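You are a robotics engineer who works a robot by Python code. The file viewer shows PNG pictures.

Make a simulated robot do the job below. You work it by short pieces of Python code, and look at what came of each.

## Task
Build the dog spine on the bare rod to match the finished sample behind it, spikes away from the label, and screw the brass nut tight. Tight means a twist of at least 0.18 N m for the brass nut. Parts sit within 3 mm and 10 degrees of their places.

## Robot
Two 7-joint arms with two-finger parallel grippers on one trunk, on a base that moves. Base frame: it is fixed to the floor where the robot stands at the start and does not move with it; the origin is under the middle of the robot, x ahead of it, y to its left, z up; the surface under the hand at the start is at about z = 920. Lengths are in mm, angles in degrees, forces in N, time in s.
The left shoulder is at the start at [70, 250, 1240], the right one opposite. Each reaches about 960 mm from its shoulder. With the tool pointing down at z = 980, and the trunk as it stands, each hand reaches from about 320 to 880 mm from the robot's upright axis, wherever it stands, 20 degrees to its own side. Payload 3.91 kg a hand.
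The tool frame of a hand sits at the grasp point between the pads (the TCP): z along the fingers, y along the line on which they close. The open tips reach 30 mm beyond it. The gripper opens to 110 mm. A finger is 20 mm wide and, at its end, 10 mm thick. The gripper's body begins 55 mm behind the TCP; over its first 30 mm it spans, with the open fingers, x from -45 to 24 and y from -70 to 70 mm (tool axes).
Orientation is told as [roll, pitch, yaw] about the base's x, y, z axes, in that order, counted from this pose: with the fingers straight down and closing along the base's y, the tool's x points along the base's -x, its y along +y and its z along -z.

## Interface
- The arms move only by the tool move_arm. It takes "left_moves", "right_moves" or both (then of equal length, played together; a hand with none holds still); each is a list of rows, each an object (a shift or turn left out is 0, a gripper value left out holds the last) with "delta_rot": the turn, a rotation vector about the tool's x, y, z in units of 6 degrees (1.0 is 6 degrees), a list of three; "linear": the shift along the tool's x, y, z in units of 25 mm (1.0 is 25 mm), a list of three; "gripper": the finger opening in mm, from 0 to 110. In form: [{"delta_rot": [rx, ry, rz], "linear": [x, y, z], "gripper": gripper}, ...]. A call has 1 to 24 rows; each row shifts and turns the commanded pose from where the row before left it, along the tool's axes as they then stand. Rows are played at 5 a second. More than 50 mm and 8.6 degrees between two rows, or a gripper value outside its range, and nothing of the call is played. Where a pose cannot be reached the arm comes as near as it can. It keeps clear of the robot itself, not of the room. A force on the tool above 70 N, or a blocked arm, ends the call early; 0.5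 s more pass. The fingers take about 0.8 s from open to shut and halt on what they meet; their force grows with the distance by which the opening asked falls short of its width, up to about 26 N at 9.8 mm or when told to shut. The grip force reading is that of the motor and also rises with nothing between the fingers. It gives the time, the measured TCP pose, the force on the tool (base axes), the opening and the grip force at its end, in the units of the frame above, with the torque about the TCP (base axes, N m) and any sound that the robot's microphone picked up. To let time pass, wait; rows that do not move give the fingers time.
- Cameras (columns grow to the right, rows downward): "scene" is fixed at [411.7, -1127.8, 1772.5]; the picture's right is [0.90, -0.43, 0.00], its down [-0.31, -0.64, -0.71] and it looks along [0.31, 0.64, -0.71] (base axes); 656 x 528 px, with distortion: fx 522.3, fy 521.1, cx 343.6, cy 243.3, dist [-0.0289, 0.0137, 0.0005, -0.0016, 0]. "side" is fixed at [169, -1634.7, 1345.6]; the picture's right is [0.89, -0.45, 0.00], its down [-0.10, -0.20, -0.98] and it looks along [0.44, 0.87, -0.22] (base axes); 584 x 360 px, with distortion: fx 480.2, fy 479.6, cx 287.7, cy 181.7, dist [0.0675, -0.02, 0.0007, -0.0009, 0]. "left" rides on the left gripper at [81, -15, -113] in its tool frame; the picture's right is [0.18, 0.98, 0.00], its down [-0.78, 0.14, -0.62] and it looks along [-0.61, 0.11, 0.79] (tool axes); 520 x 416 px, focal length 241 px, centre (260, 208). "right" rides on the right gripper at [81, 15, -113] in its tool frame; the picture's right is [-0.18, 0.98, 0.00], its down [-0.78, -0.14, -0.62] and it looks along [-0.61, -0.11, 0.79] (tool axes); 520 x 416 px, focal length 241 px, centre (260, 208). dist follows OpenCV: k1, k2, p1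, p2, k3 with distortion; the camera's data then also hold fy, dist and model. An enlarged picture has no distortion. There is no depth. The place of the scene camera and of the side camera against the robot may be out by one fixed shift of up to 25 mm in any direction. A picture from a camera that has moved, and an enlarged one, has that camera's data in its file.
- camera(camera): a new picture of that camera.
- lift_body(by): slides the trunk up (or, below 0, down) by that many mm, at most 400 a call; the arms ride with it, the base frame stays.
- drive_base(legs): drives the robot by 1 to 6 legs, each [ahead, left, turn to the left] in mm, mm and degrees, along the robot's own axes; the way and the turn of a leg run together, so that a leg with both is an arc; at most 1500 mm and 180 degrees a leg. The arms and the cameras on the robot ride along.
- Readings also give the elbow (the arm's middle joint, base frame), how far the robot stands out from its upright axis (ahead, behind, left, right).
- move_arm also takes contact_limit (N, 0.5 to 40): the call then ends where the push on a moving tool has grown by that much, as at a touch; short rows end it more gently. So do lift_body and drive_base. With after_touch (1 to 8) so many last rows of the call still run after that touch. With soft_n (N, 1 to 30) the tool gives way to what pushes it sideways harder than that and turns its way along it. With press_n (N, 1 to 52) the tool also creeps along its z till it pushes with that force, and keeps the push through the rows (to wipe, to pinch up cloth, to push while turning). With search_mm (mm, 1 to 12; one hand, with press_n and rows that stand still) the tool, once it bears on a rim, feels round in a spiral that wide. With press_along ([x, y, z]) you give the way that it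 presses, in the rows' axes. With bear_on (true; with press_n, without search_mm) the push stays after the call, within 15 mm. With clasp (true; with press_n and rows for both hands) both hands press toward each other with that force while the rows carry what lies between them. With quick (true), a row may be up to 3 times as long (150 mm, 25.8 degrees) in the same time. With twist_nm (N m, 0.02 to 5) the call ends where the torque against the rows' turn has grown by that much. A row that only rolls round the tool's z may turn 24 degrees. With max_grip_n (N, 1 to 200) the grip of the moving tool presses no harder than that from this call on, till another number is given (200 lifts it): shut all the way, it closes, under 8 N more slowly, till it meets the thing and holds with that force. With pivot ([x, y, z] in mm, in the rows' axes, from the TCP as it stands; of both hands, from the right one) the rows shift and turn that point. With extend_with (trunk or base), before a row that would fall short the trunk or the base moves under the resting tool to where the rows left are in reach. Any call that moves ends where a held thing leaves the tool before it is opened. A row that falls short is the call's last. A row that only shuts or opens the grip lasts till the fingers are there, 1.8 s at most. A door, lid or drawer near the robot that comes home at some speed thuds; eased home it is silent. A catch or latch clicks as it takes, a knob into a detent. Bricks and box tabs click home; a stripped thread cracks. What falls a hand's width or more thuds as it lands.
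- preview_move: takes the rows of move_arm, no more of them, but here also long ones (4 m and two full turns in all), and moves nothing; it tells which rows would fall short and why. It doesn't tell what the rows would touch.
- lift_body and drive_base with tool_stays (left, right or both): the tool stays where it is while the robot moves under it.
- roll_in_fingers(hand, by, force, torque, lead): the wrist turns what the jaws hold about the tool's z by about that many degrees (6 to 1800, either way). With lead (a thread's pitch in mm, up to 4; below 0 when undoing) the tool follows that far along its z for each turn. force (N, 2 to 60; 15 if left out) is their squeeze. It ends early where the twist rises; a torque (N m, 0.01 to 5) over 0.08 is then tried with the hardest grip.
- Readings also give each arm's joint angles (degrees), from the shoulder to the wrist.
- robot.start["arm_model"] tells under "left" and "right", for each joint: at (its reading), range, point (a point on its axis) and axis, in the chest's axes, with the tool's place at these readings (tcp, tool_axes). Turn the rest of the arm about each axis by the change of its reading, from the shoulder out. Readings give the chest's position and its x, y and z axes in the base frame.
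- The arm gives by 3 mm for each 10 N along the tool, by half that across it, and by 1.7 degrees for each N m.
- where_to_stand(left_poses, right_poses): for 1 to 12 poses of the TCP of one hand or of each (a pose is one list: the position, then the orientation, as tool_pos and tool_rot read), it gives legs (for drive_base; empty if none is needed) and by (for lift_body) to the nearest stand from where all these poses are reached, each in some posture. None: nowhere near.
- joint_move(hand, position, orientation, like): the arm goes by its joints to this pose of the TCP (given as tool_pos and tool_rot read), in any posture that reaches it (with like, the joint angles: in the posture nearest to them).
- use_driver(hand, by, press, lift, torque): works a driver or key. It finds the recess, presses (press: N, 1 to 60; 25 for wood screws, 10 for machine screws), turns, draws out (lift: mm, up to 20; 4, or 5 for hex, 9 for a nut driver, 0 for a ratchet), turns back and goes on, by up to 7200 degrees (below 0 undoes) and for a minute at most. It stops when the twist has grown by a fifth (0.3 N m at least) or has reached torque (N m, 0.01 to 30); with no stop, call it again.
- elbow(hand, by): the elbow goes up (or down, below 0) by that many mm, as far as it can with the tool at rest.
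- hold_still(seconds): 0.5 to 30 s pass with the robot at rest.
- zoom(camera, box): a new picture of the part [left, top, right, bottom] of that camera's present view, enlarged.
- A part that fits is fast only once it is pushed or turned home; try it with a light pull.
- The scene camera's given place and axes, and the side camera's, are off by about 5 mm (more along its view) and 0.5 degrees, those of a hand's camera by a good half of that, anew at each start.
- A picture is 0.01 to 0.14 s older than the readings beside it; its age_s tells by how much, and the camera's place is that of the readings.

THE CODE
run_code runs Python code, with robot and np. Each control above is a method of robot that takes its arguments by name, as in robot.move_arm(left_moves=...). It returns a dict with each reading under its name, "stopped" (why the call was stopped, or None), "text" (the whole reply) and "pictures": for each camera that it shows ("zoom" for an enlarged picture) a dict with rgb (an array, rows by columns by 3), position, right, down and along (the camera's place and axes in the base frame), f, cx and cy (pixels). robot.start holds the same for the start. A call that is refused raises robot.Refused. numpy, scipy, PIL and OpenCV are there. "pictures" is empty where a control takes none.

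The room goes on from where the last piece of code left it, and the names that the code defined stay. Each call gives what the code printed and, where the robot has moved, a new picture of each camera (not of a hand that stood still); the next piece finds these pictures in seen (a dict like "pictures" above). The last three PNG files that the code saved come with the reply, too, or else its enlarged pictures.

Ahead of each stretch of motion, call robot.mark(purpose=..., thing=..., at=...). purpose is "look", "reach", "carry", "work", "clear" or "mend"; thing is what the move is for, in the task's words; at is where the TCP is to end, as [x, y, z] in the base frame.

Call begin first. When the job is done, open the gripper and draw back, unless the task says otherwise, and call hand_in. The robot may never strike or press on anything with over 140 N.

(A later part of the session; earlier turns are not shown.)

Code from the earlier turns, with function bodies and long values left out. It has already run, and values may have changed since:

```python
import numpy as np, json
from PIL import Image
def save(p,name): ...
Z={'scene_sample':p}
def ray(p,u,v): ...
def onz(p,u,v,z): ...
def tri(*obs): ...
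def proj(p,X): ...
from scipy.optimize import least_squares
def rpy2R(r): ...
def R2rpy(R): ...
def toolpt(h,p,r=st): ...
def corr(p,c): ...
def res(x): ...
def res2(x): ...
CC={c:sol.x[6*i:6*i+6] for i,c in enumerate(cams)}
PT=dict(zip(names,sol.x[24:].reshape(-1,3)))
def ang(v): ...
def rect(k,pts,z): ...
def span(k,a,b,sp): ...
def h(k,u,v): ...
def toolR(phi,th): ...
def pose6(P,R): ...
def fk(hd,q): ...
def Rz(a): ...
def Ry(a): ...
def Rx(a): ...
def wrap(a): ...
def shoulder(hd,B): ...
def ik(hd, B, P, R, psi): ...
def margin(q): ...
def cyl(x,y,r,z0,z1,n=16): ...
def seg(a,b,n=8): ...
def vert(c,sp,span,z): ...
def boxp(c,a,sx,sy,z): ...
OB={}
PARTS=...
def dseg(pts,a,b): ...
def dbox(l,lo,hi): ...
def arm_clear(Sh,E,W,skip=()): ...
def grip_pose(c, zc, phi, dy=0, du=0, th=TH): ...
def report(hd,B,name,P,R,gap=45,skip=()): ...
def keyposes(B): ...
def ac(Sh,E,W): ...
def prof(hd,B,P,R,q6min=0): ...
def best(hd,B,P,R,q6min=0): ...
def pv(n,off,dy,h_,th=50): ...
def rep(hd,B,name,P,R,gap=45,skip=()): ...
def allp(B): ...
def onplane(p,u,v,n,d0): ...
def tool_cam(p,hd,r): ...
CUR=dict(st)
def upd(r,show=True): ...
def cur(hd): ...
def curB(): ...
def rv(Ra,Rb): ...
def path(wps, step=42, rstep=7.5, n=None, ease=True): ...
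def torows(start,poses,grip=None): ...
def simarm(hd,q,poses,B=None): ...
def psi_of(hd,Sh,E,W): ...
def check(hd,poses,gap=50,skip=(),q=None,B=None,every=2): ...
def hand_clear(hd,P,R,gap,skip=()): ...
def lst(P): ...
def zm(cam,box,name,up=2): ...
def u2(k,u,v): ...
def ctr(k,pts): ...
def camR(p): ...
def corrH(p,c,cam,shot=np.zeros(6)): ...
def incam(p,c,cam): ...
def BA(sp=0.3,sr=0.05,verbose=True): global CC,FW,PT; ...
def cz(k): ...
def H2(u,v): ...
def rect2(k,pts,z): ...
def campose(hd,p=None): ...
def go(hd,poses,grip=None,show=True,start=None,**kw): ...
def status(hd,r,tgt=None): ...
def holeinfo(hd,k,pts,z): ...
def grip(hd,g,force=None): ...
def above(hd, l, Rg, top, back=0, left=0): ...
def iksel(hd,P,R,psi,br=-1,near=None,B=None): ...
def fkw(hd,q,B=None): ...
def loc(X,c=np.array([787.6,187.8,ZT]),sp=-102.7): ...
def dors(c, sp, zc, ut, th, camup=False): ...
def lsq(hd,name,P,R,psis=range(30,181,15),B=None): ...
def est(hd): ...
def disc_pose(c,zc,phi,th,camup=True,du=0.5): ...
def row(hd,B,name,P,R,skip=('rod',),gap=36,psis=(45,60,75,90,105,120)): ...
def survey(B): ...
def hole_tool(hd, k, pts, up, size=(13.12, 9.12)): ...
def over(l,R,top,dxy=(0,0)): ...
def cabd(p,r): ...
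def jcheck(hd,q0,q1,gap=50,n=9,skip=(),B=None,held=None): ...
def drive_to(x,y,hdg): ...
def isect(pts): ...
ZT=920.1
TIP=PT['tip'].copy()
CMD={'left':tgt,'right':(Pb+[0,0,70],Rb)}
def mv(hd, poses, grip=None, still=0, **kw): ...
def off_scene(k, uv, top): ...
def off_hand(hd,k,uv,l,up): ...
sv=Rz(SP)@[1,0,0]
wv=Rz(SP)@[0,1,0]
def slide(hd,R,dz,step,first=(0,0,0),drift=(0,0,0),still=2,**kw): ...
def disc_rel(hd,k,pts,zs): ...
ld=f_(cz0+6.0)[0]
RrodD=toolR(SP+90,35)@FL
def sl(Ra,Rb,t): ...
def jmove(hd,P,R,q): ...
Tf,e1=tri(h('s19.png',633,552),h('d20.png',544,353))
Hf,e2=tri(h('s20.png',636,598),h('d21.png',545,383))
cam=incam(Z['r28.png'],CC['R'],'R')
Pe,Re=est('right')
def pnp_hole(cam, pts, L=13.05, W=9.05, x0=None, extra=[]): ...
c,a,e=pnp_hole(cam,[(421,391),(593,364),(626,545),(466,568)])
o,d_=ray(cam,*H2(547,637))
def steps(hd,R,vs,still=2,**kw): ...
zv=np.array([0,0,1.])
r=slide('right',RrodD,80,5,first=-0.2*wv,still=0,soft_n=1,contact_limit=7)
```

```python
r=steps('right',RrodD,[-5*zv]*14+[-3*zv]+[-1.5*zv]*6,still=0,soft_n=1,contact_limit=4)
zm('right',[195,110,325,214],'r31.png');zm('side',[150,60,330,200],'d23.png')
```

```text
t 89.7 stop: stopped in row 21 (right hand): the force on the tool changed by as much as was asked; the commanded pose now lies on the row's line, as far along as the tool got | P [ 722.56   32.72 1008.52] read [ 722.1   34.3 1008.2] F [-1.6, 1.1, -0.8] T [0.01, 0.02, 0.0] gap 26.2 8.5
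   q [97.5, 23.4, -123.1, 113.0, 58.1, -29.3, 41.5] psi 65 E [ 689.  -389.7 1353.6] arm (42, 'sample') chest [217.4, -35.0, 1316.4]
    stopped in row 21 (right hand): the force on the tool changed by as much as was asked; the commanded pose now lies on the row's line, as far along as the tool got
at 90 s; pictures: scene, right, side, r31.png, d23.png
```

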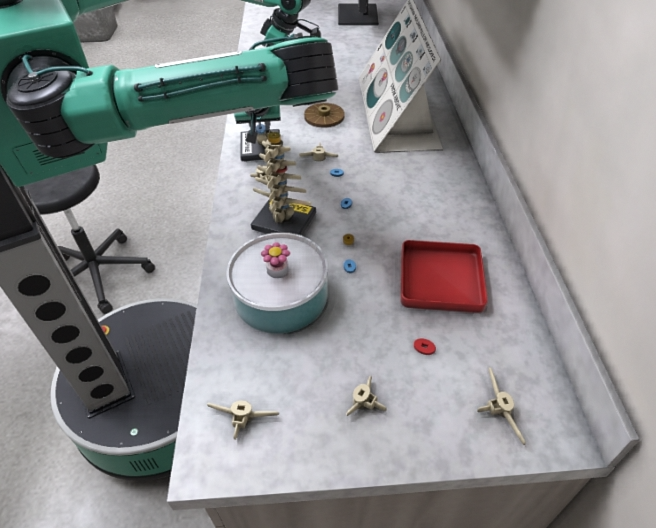

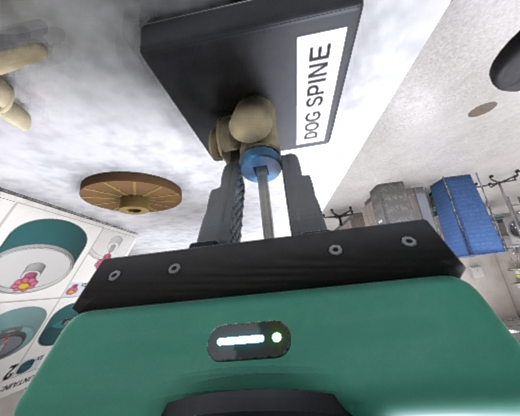

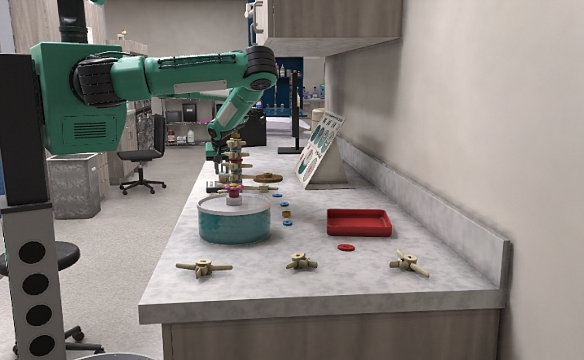

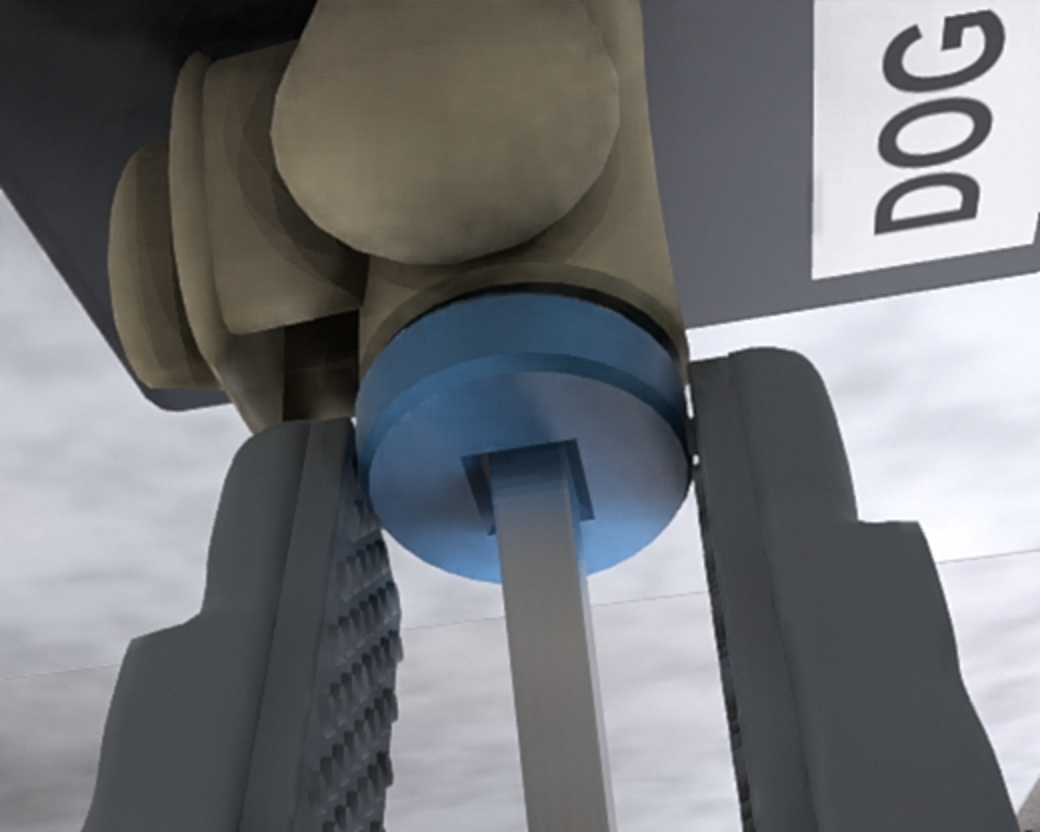

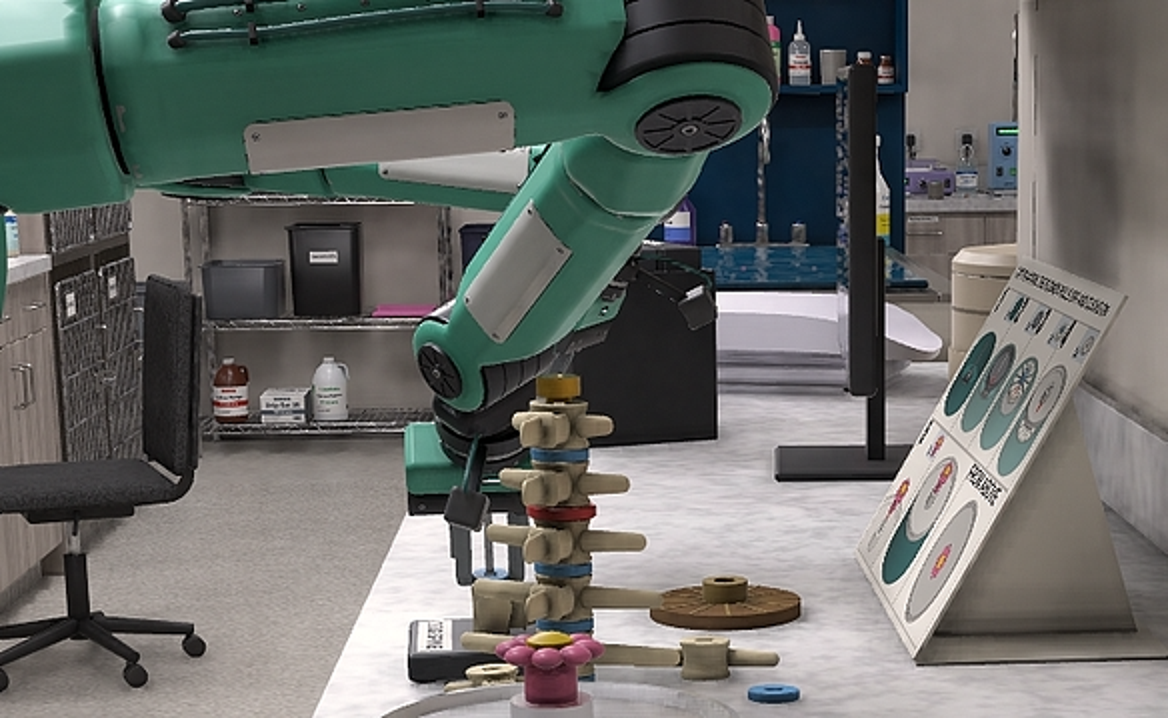

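```python
names=['zm','cz','tri','onz','proj','rect2','hole_tool','disc_rel','off_scene','off_hand','isect','incam','toolR','dors','disc_pose','over','sl','Rz','R2rpy','path','check','iksel','jcheck','row','lsq','hand_clear','arm_clear','mv','go','jmove','grip','slide','steps','est','cur','status','upd','lst','h','H2','u2']
print(list(OB.keys()));print(PARTS if len(str(PARTS))<1500 else type(PARTS));print({k:np.round(v,1) for k,v in PT.items()})
print(RrodD, CMD['right'][0], est('right'))
```

```text
['sample', 'flower', 'rod', 'rodbase', 'tray', 'wheel', 'sign', 'v145', 'v126', 'v106', 'v86', 'v65', 'nut', 'stack']
{'sac': ((791.5, 189.3), -106.5, 58), 'v145': ((np.float64(839.1769231390334), np.float64(-867.013999154735)), 165.5, 145), 'v126': ((np.float64(432.9677476960375), np.float64(-685.1665274376766)), -122.7, 126), 'v106': ((np.float64(845.2955136709064), np.float64(-65.8279040968926)), 64.5, 106), 'v86': ((np.float64(626.7130739418284), np.float64(-747.4851243284526)), -56.5, 86), 'v65': ((np.float64(683.2538432991843), np.float64(-80.34900084042826)), -92, 65)}
{'tip': array([ 725. ,   43.5, 1161.7]), 'c1': array([690.6, 108. , 942.4]), 'c2': array([713.4, 100.7, 942.4]), 'c3': array([660. ,  12.9, 942.3]), 'c4': array([682.6,   5.6, 942.4]), 'snut': array([ 667.2, -265.8, 1164.3]), 'v4': array([845.3, -66.2, 946.7]), 'v5': array([683. , -80.8, 946.7]), 'v1': array([ 432.2, -685.5,  946.8]), 'v1a': array([ 382.1, -648.5,  933.6]), 'v1b': array([ 486.9, -716.3,  933.6]), 'v2': array([ 626.3, -747.8,  946.8]), 'v3': array([ 839.3, -867.5,  946.5]), 'b1': array([ 882.1, -754.9,  926.8]), 'b4': array([ 860.6, -147.8,  926.6]), 'wheel': array([944.6, 119. , 948.1]), 'v4a': array([797.2, -46.6, 933.6]), 'v4b': array([891.2, -94.3, 933.8]), 'sac': array([787.9, 188.1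, 956.1]), 'red': array([ 783.1, -702.9,  926.8]), 'b2': array([ 745.9, -457.8,  926.8]), 'b3': array([ 829.6, -268.6,  926.7]), 'nut': array([ 776.8, -388.5,  934.8]), 'sac2': array([749. , 259.2, 956.2]), 'f1': array([730.1,  47.8, 942.2]), 'f2': array([724.4,  49.8, 942.3]), 'f3': array([721.2,  41.3, 942.5]), 'held': array([ 745.2,  148. , 1211.3])}
[[-0.25 -0.95  0.18]
 [-0.78  0.31  0.55]
 [-0.57 -0.   -0.82]] [ 721.54   32.03 1198.66] (array([ 722.28,   33.67, 1008.33]), array([[-0.25, -0.95,  0.18],
       [-0.78,  0.31,  0.54],
       [-0.57,  0.  , -0.82]]))
at 90 s; pictures: none, as the robot has not moved
```

```python
p=robot.camera(camera='scene')['pictures']['scene'];Image.fromarray(p['rgb']).resize((1312,1056),Image.BICUBIC).save('sc.png')
zm('right',[130,60,390,268],'r0.png')
zm('side',[150,85,330,230],'sd0.png')
print(CUR['right_ft_force'],CUR['right_finger_gap'],CUR['right_joint angles'],CUR['chest position'])
```

```text
[-1.6, 1.1, -0.8] 26.2 [97.5, 23.4, -123.1, 113.0, 58.1, -29.3, 41.5] [217.4, -35.0, 1316.4]
at 90 s; pictures: sc.png, r0.png, sd0.png
```

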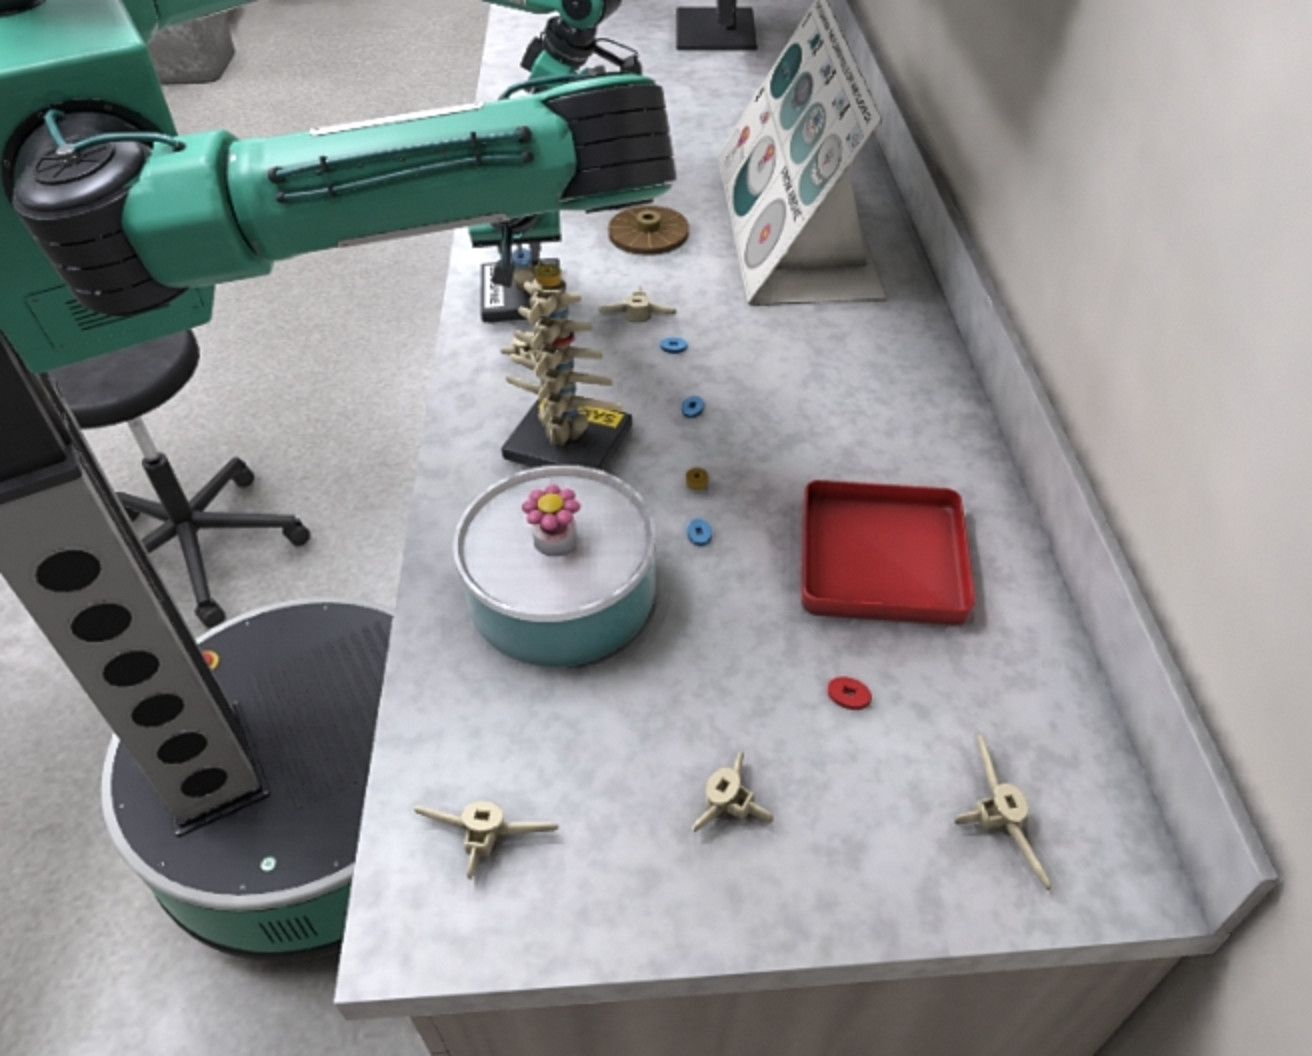

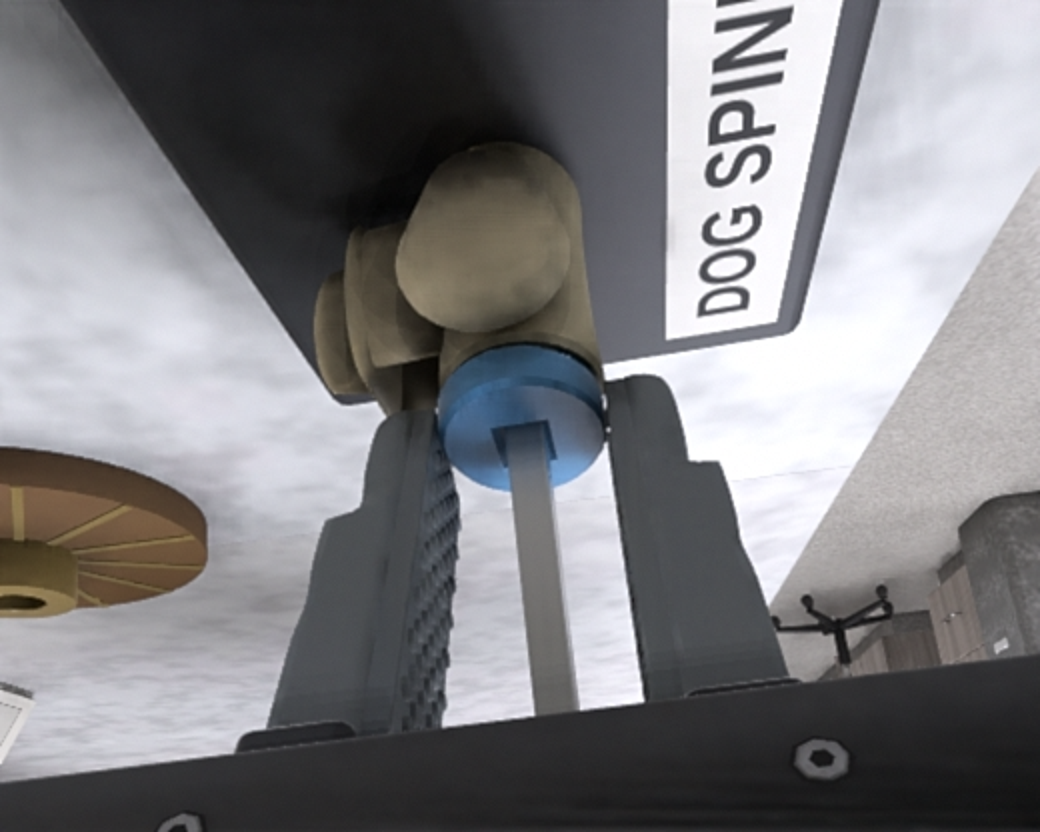

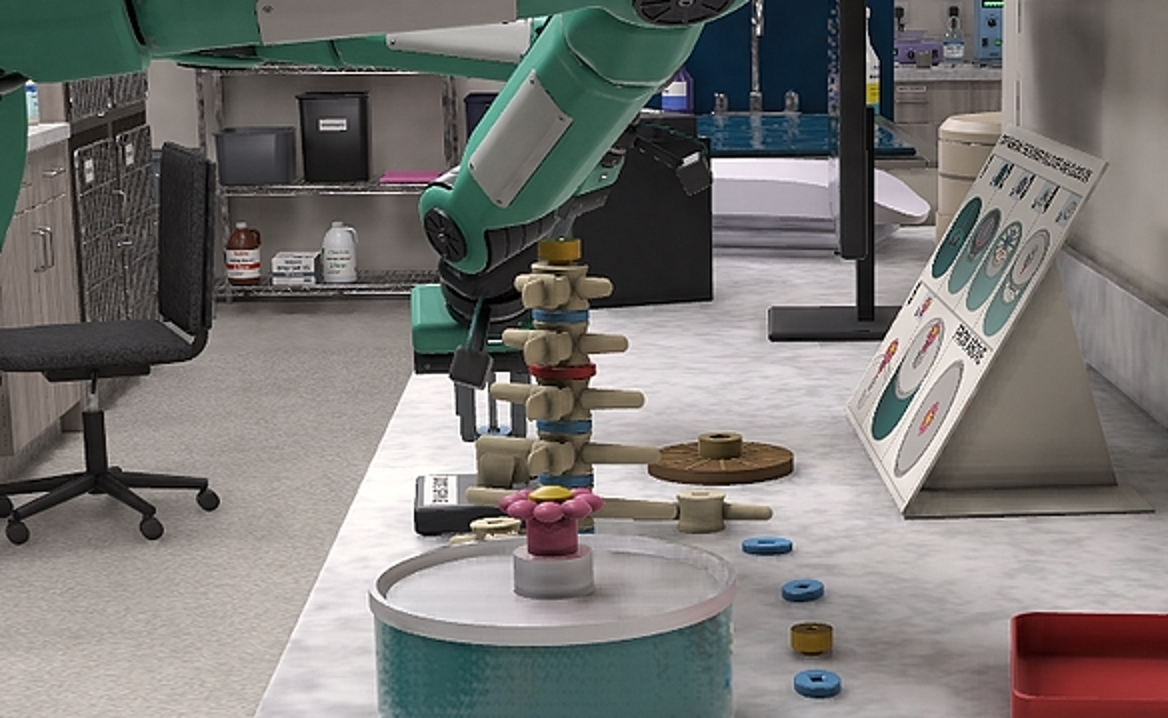

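```python
Pe,_=est('right');CMD['right']=(Pe,RrodD)
c=PT['v3'];Pg,Rg=dors(c,166.2,ZT+5,38,18,False)
print(Pg,R2rpy(Rg))
lsq('right','v145',Pg,Rg,psis=(45,60,75,90,105))
zt=RrodD[:,2]
w=[(Pe,RrodD),(Pe-zt*40+[0,0,10],RrodD),(np.array([715,-25,1150.]),RrodD),(np.array([745,-130,1235.]),sl(RrodD,Rg,0.12)),(np.array([790,-400,1215.]),sl(RrodD,Rg,0.5)),(np.array([790,-760,1080.]),sl(RrodD,Rg,0.95)),(Pg-Rg[:,2]*55,Rg)]
ps=path(w,step=46);print(len(ps))
q=check('right',ps,40,skip=(),every=1)
```

```text
[ 793.38 -856.25  953.63] [ -0.  -18.  -13.8]
v145 [ 793. -856.  954.] (15, 'v145')
   45 ([91, 72, -137, 42, 138, -44, -27], (154, 'v145'), 458) ([91, 72, -137, 42, -42, 44, 153], (154, 'v145'), 458)
   60 ([76, 75, -109, 42, 120, -49, -22], (154, 'v145'), 481) ([76, 75, -109, 42, -60, 49, 158], (154, 'v145'), 481)
   75 ([56, 75, -76, 42, 105, -54, -19], (154, 'v145'), 500) ([56, 75, -76, 42, -75, 54, 161], (154, 'v145'), 500)
   90 ([40, 72, -46, 42, 90, -59, -18], (154, 'v145'), 513) ([40, 72, -46, 42, -90, 59, 162], (154, 'v145'), 513)
   105 ([31, 68, -24, 42, 77, -65, -19], (154, 'v145'), 520) ([31, 68, -24, 42, -103, 65, 161], (154, 'v145'), 520)
25
0 [ 718.   22. 1030.] hand (19, 'rod') arm (54, 'sample') cab 132 psi 64 [ 100   25 -124  115   61  -29   40] err 0.0
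1 [ 715.    4. 1071.] hand (23, 'rod') arm (79, 'sample') cab 119 psi 62 [ 107   28 -125  119   69  -28   36] err 0.0
2 [ 715.  -10. 1115.] hand (32, 'rod') arm (108, 'sample') cab 102 psi 60 [ 114   31 -126  121   79  -27   28] err 0.0
3 [ 715.  -29. 1156.] hand (47, 'rod') arm (133, 'sample') cab 103 psi 61 [ 119   34 -125  123   89  -30   21] err 0.0
4 [ 722.  -56. 1191.] hand (71, 'rod') arm (153, 'sample') cab 104 psi 63 [ 123   39 -123  124   97  -34   15] err 0.0
5 [ 733.  -89. 1220.] hand (94, 'sample') arm (172, 'sample') cab 73 psi 66 [ 126   45 -123  123  103  -38   10] err 0.0
6 [ 745. -130. 1235.] hand (105, 'sample') arm (181, 'sample') cab 48 psi 69 [ 128   50 -123  123  106  -43    8] err 0.0
7 [ 755. -174. 1234.] hand (107, 'sample') arm (180, 'sample') cab 41 psi 71 [ 130   55 -126  122  106  -46    8] err 0.0
8 [ 765. -219. 1232.] hand (97, 'sample') arm (182, 'sample') cab 48 psi 74 [ 132   60 -128  121  105  -49    8] err 0.0
9 [ 774. -263. 1229.] hand (85, 'sample') arm (188, 'sample') cab 68 psi 76 [ 134   65 -130  120  104  -52    8] err 0.0
10 [ 782. -307. 1225.] hand (87, 'sample') arm (199, 'sample') cab 94 psi 79 [ 135   69 -132  118  103  -56    8] err 0.0
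11 [ 788. -352. 1220.] hand (98, 'sample') arm (214, 'sample') cab 126 psi 82 [ 137   74 -133  116  102  -59    8] err 0.0
12 [ 790. -397. 1215.] hand (123, 'sample') arm (231, 'sample') cab 159 psi 85 [ 139   78 -134  114  100  -63    8] err 0.0
13 [ 790. -442. 1208.] hand (155, 'sample') arm (250, 'sample') cab 193 psi 88 [ 140   82 -135  111   97  -66    9] err 0.0
14 [ 790. -487. 1198.] hand (190, 'sample') arm (259, 'flower') cab 227 psi 90 [ 141   85 -136  108   94  -69   10] err 0.0
15 [ 790. -530. 1185.] hand (182, 'flower') arm (253, 'flower') cab 262 psi 92 [ 141   88 -136  105   92  -71   10] err 0.0
16 [ 790. -573. 1170.] hand (177, 'flower') arm (249, 'flower') cab 297 psi 92 [ 141   90 -137  101   90  -72    9] err 0.0
17 [ 790. -615. 1153.] hand (171, 'tray') arm (247, 'flower') cab 332 psi 92 [ 140   91 -138   96   89  -71    8] err 0.0
18 [ 790. -656. 1134.] hand (153, 'tray') arm (248, 'flower') cab 368 psi 91 [ 139   91 -139   91   88  -70    7] err 0.0
19 [ 790. -697. 1114.] hand (142, 'tray') arm (251, 'flower') cab 404 psi 88 [ 137   90 -141   85   90  -67    5] err 0.0
20 [ 790. -737. 1093.] hand (140, 'tray') arm (257, 'flower') cab 442 psi 83 [ 135   89 -143   78   93  -63    2] err 0.0
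21 [ 789. -776. 1070.] hand (111, 'v145') arm (264, 'flower') cab 481 psi 75 [ 130   86 -145   70  100  -58   -3] err 0.0
22 [ 785. -812. 1042.] hand (76, 'v145') arm (242, 'v86') cab 507 psi 67 [ 121   83 -145   62  109  -53   -9] err 0.0
23 [ 779. -841. 1017.] hand (52, 'v145') arm (219, 'v86') cab 494 psi 59 [ 113   79 -145   55  119  -49  -16] err 0.0
24 [ 777. -852. 1006.] hand (46, 'v145') arm (209, 'v145') cab 485 psi 55 [ 108   78 -144   51  124  -48  -19] err 0.0
at 90 s; pictures: none, as the robot has not moved
```

```python
w=[(Pe,RrodD),(Pe-zt*40+[0,0,10],RrodD),(np.array([715,-30,1140.]),RrodD),(np.array([745,-140,1200.]),sl(RrodD,Rg,0.14)),(np.array([785,-400,1190.]),sl(RrodD,Rg,0.5)),(np.array([785,-760,1075.]),sl(RrodD,Rg,0.95)),(Pg-Rg[:,2]*50,Rg)]
ps=path(w,step=46);print(len(ps))
q=check('right',ps,40,skip=(),every=2)
```

```text
24
0 [ 718.   22. 1030.] hand (19, 'rod') arm (54, 'sample') cab 132 psi 64 [ 100   25 -124  115   61  -29   40] err 0.0
2 [ 715.  -14. 1114.] hand (35, 'rod') arm (105, 'sample') cab 103 psi 60 [ 114   31 -126  121   79  -27   28] err 0.0
4 [ 726.  -76. 1178.] hand (62, 'sample') arm (135, 'sample') cab 106 psi 63 [ 123   42 -126  124   96  -33   15] err 0.0
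6 [ 749. -160. 1200.] hand (72, 'sample') arm (145, 'sample') cab 65 psi 68 [ 128   53 -129  124  101  -40   12] err 0.0
8 [ 768. -250. 1198.] hand (69, 'sample') arm (155, 'sample') cab 80 psi 73 [ 132   63 -133  122  101  -47   10] err 0.0
10 [ 782. -341. 1194.] hand (77, 'sample') arm (185, 'sample') cab 129 psi 79 [ 136   73 -137  118   99  -55    9] err 0.0
12 [ 785. -432. 1187.] hand (138, 'sample') arm (229, 'sample') cab 194 psi 86 [ 140   82 -138  113   96  -63    9] err 0.0
14 [ 785. -522. 1169.] hand (166, 'flower') arm (240, 'flower') cab 263 psi 91 [ 142   89 -139  107   91  -69    9] err 0.0
16 [ 785. -609. 1142.] hand (161, 'tray') arm (237, 'flower') cab 333 psi 92 [ 141   92 -140   98   88  -71    8] err 0.0
18 [ 785. -694. 1107.] hand (135, 'tray') arm (245, 'flower') cab 406 psi 88 [ 139   92 -142   86   89  -67    5] err 0.0
20 [ 785. -776. 1066.] hand (109, 'v145') arm (261, 'flower') cab 483 psi 76 [ 130   87 -145   71   98  -58   -2] err 0.0
22 [ 780. -841. 1012.] hand (48, 'v145') arm (215, 'v86') cab 492 psi 58 [ 111   79 -145   55  120  -49  -17] err 0.0
23 [ 778. -853. 1001.] hand (41, 'v145') arm (204, 'v145') cab 482 psi 54 [ 107   77 -144   51  125  -48  -20] err 0.0
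at 90 s; pictures: none, as the robot has not moved
```

```python
robot.mark(purpose='clear',thing='first blue disc',at=lst(ps[2][0]))
r=grip('right',38)
robot.mark(purpose='reach',thing='widest vertebra',at=lst(Pg))
r=mv('right',ps,grip=[38]*6+[30]*(len(ps)-6))
zm('right',[130,60,390,268],'r1.png')
zm('scene',[450,350,559,450],'s1.png')
zm('side',[175,150,272,210],'sd1.png')
```

```text
t 90.2 stop: None | P [ 722.64   32.5  1008.83] read [ 722.2   34.1 1008.5] F [0.0, 0.5, 0.0] T [0.0, 0.02, 0.0] gap 38.1 0.0
   q [97.6, 23.3, -123.1, 113.0, 58.3, -29.3, 41.4] psi 65 E [ 685.9 -389.1 1358.1] arm (44, 'sample') chest [217.4, -35.1, 1316.4]
t 96.0 stop: None | P [ 776.91 -853.76 1000.09] read [ 777.3 -852.   999.6] F [0.5, 0.0, 0.6] T [0.01, 0.01, 0.02] gap 30.0 0.1
   err cam [-1.47 -1.19 -1.09] [-0.02 -0.23 -0.09] err read [-1.07  0.57 -1.58] [-0.12 -0.07 -0.13]
   q [93.8, 81.5, -121.1, 53.5, 112.6, -50.8, -15.2] psi 64 E [ 414.5 -664.1 1313.3] arm (203, 'v145') chest [217.6, -37.5, 1317.3]
at 96 s; pictures: scene, right, side, r1.png, s1.png, sd1.png
```

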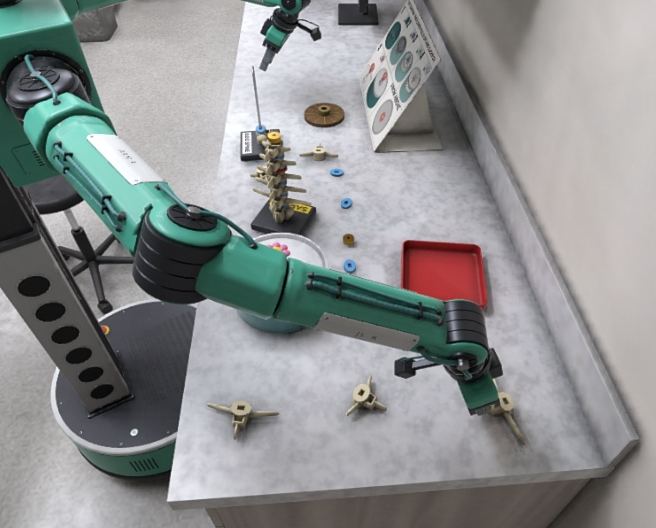

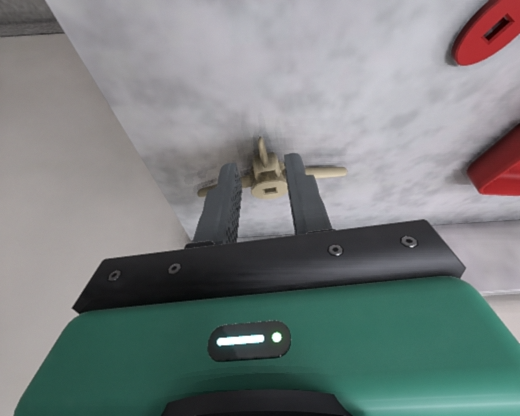

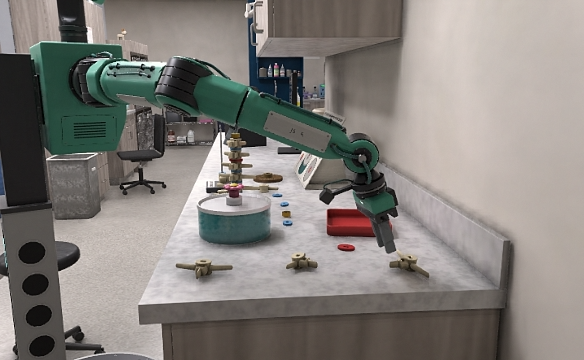

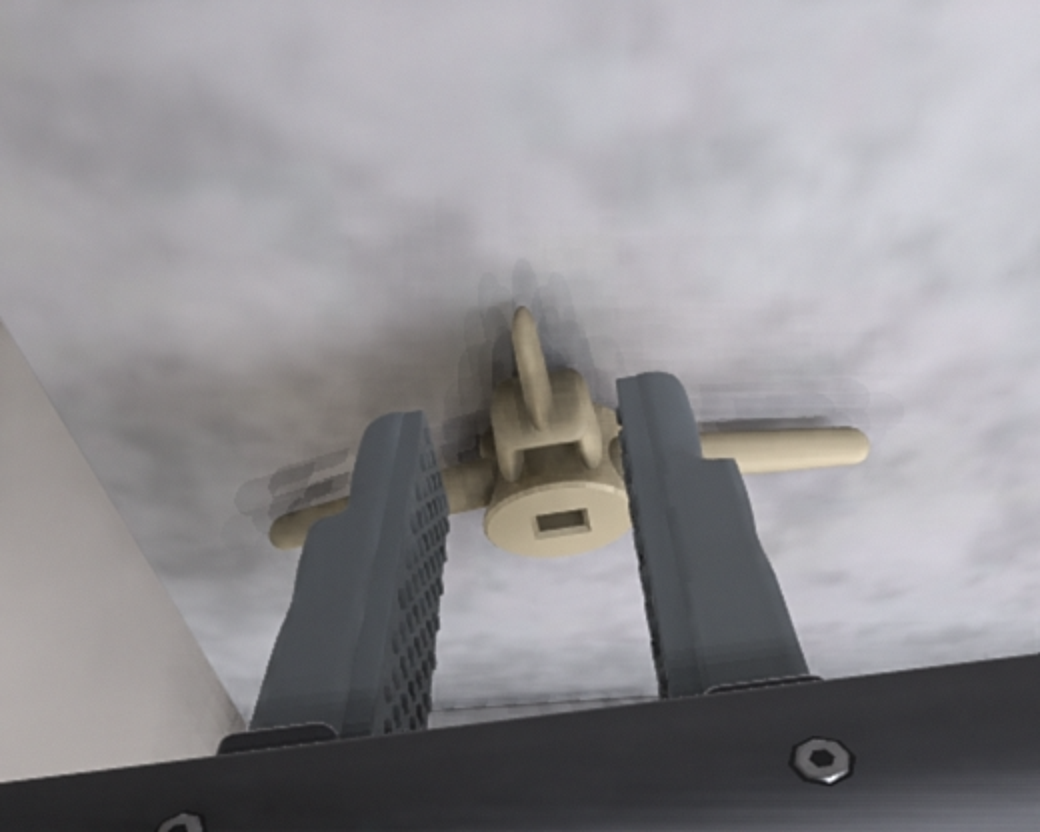

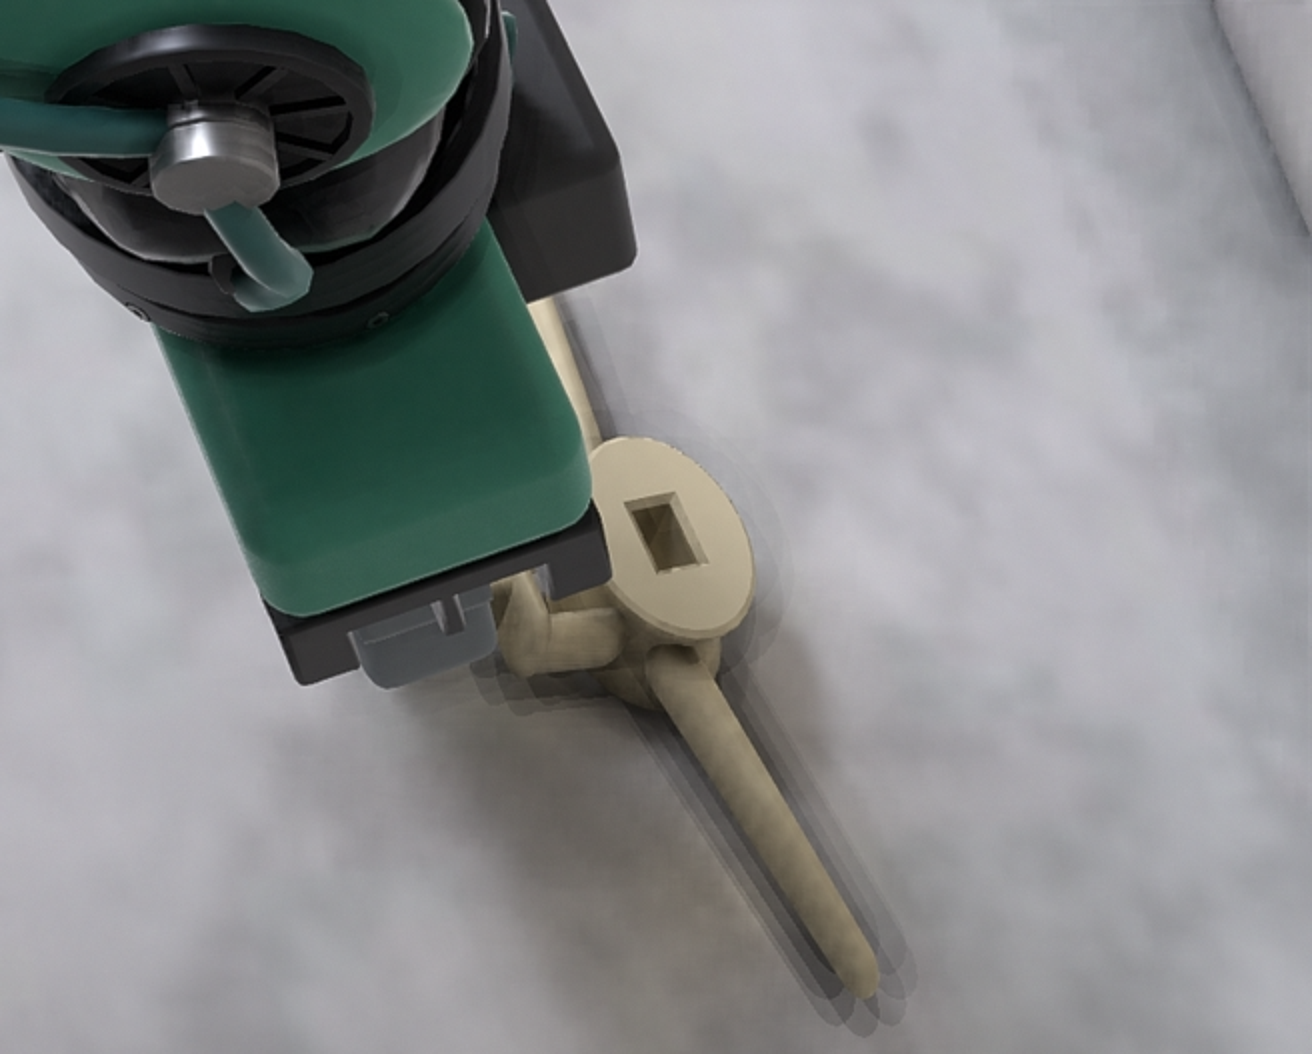

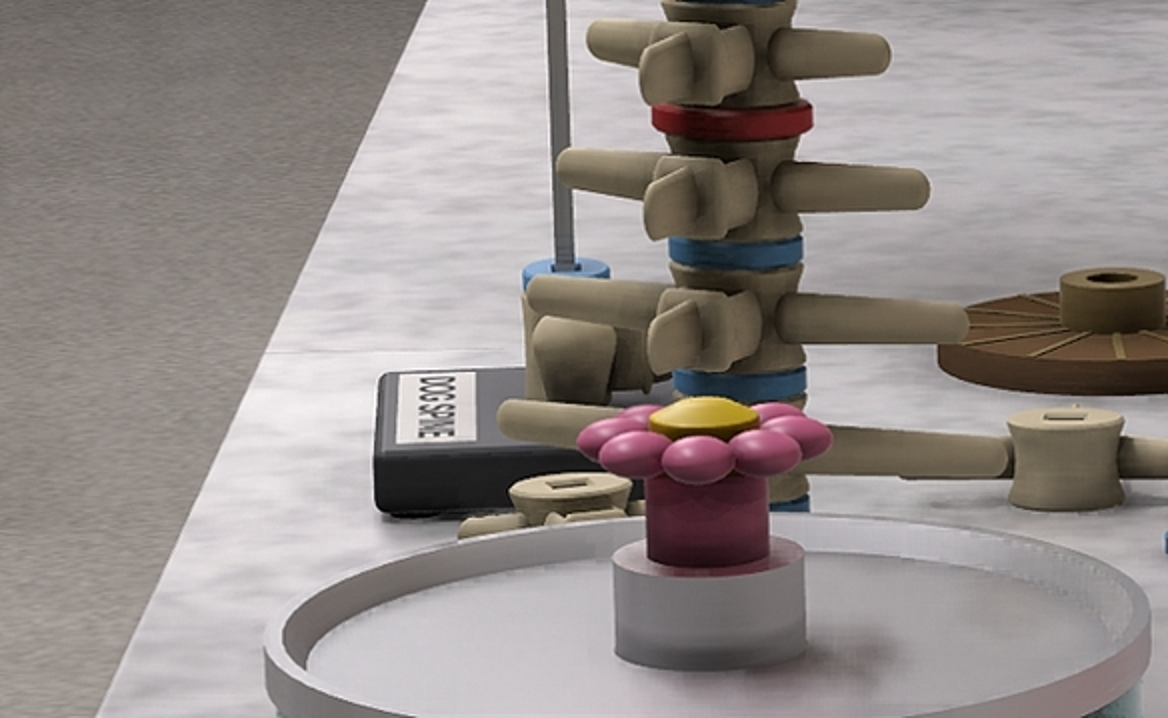

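```python
zm('right',[225,130,312,200],'r2.png')
zm('scene',[200,385,290,450],'s2.png')
zm('side',[180,245,300,290],'sd2.png')
```

```text
at 96 s; pictures: r2.png, s2.png, sd2.png
```

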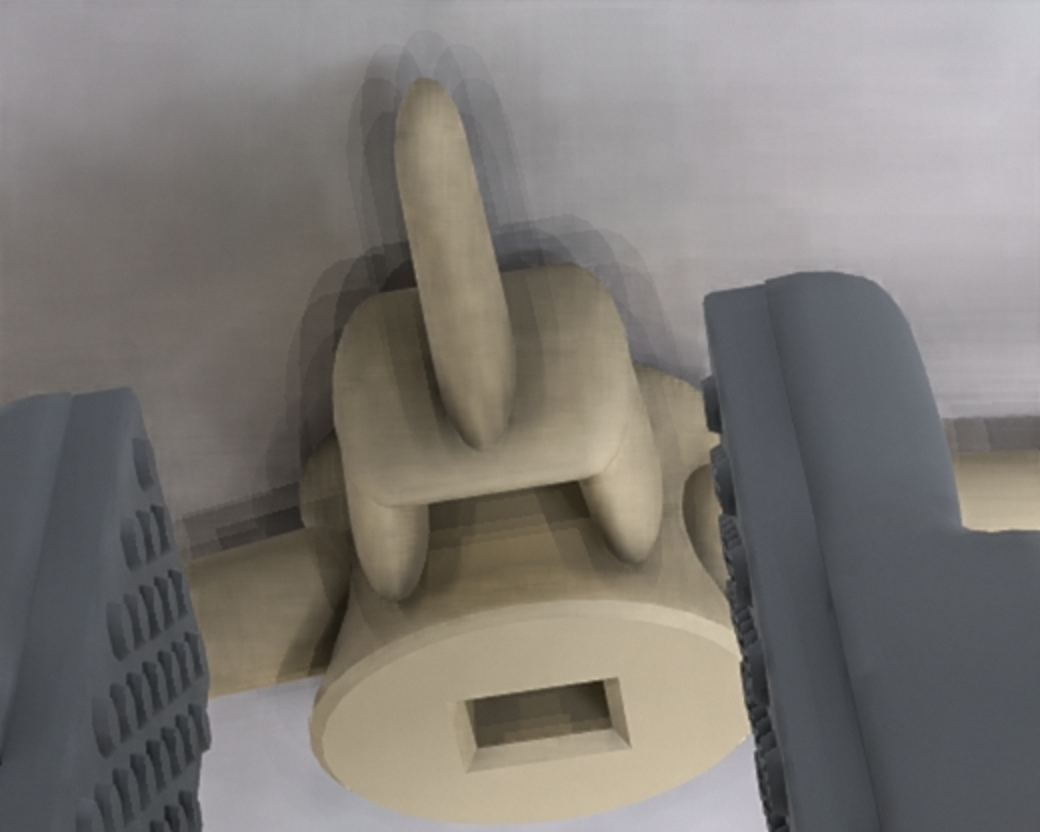

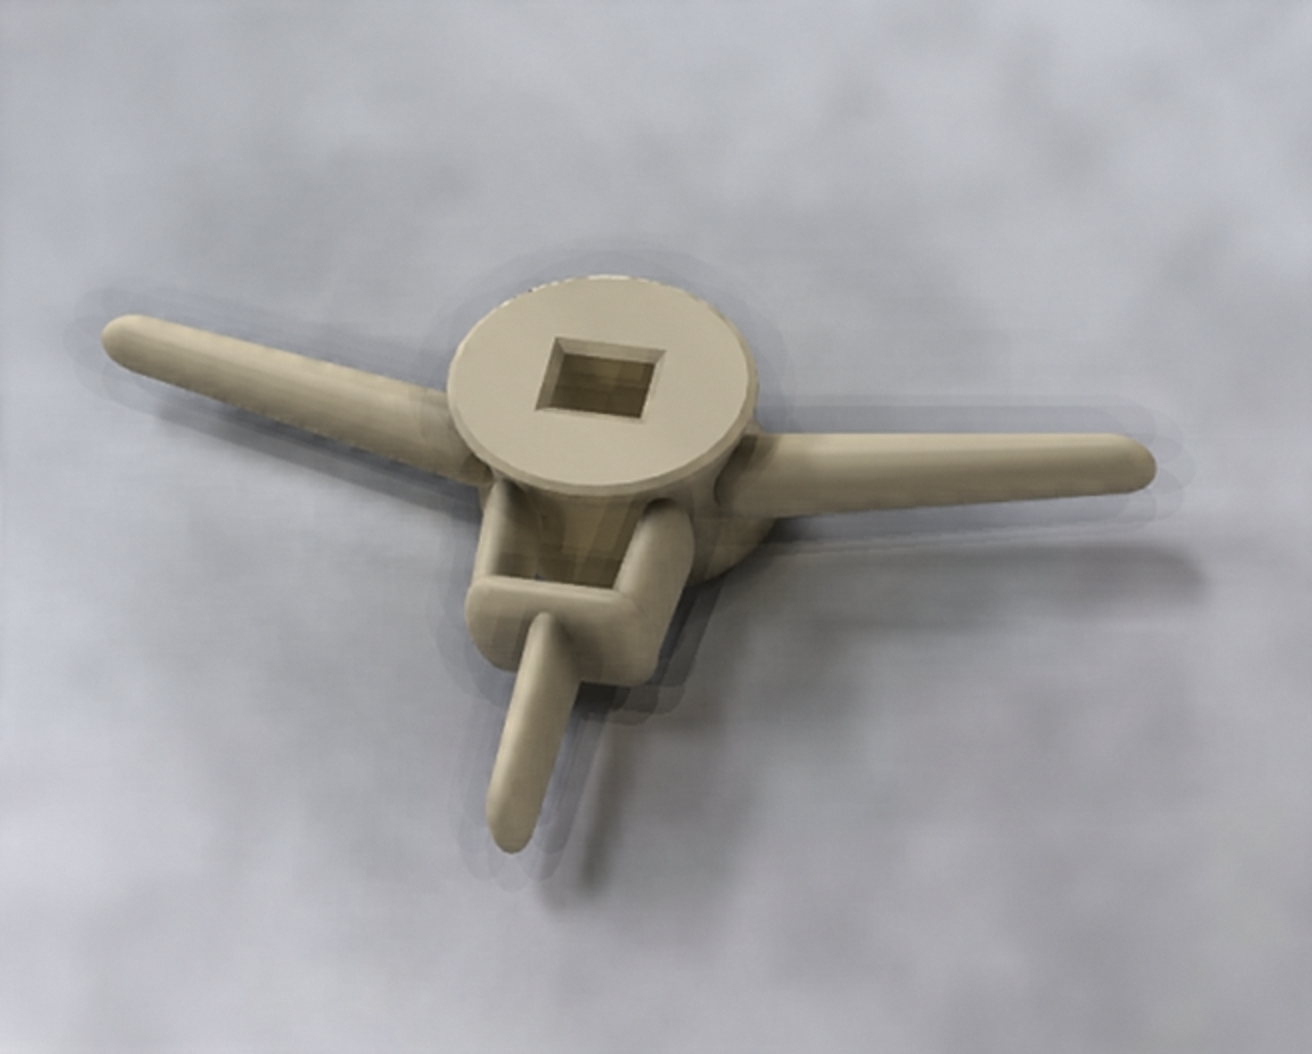

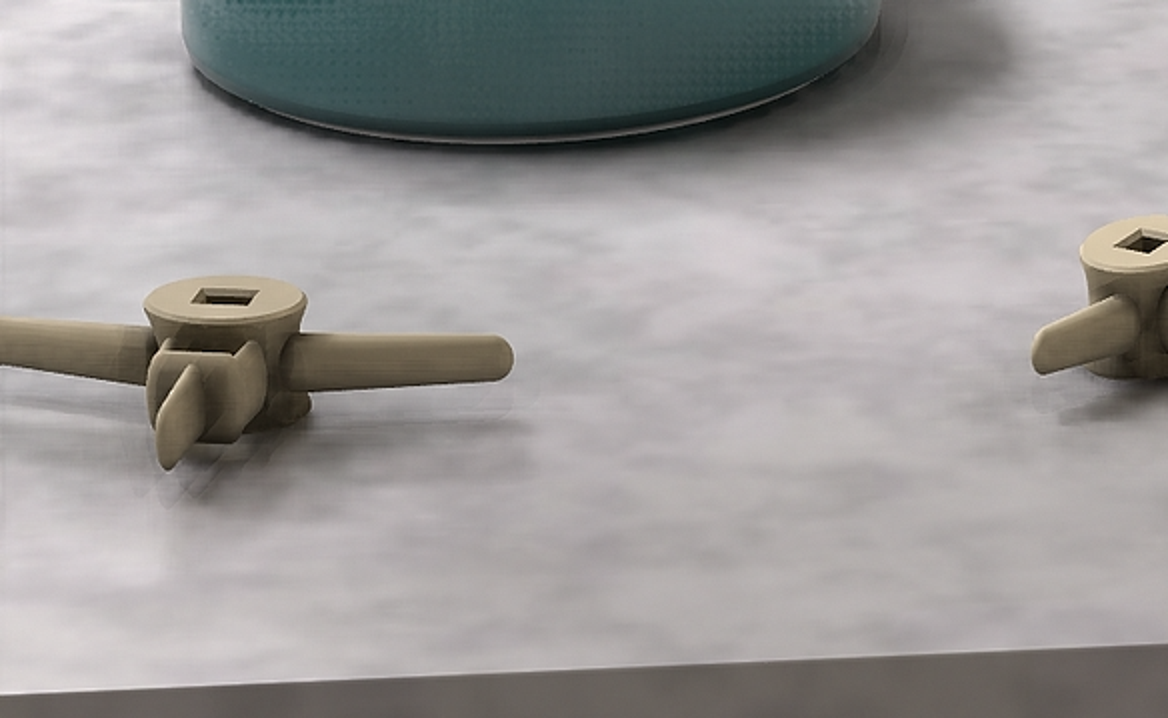

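```python
c1=rect2('r2.png',[(450,702),(618,677),(631,747),(467,772)],946.7)
c2=rect2('s1.png',[(623,503),(675,492),(708,563),(656,574)],946.7)
print(tri(h('r2.png',*isect([(450,702),(618,677),(631,747),(467,772)])),h('s1.png',*isect([(623,503),(675,492),(708,563),(656,574)]))))
wa=onz(cz('r1.png'),*H2(270,534),933.6);wb=onz(cz('r1.png'),*H2(871,444),933.6);print(wa,wb,ang(wb-wa),np.linalg.norm(wb-wa))
for uv,z in [((422,78),928),((487,449),941.5),((430,160),939)]:
    X=onz(cz('r2.png'),*H2(*uv),z);print(X,Rz(-166.2)@(X-c1))
print(campose('right')[0],cur('right')[0],CMD['right'][0])
```

```text
r2.png c [ 839.18 -868.7   946.7 ] a 12.96 76.5 b 9.01 -14.0
s1.png c [ 839.32 -867.74  946.7 ] a 9.09 -13.3 b 12.75 -103.8
(array([ 838.65, -868.24,  947.42]), [0.30064165804442544, 0.3006416580440855])
[ 825.41 -940.03  933.6 ] [ 860.42 -798.61  933.6 ] 76.09611185269608 145.684530459139
[ 792.65 -857.54  928.  ] [ 47.84   0.26 -18.7 ]
[ 814.12 -862.6   941.5 ] [25.78  0.06 -5.2 ]
[ 790.26 -856.62  939.  ] [50.39 -0.07 -7.7 ]
[ 776.91 -853.76 1000.09] [ 777.3 -852.   999.6] [ 778.37 -852.57 1001.18]
at 96 s; pictures: none, as the robot has not moved
```

```python
off=np.array([1.3,0.0,1.1])
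Pg,Rg=dors(np.array([839.2,-867.6]),166.2,ZT+5,37.8,18,False);Pg=Pg+off
P0=CMD['right'][0]
ps=[(P0+(Pg-P0)*t,Rg) for t in (0.3,0.6,0.85,1)]
r=mv('right',ps,grip=[26,22,20,20],contact_limit=5)
zm('right',[225,130,312,200],'r3.png')
zm('side',[365,225,462,285],'sd3.png')
```

```text
t 98.6 stop: None | P [ 794.   -858.54  955.54] read [ 794.5 -855.7  955.6] F [-0.5, 1.0, -0.5] T [0.0, 0.01, -0.01] gap 20.4 0.0
   err cam [-0.79 -2.17  0.81] [ 0.35  0.09 -0.15] err read [-0.29  0.67  0.87] [ 0.21  0.05 -0.14]
   q [82.3, 74.7, -119.1, 43.5, 124.6, -47.2, -22.4] psi 55 E [ 454.1 -646.  1294.7] arm (156, 'v145') chest [217.7, -37.5, 1317.3]
at 99 s; pictures: scene, right, side, r3.png, sd3.png
```

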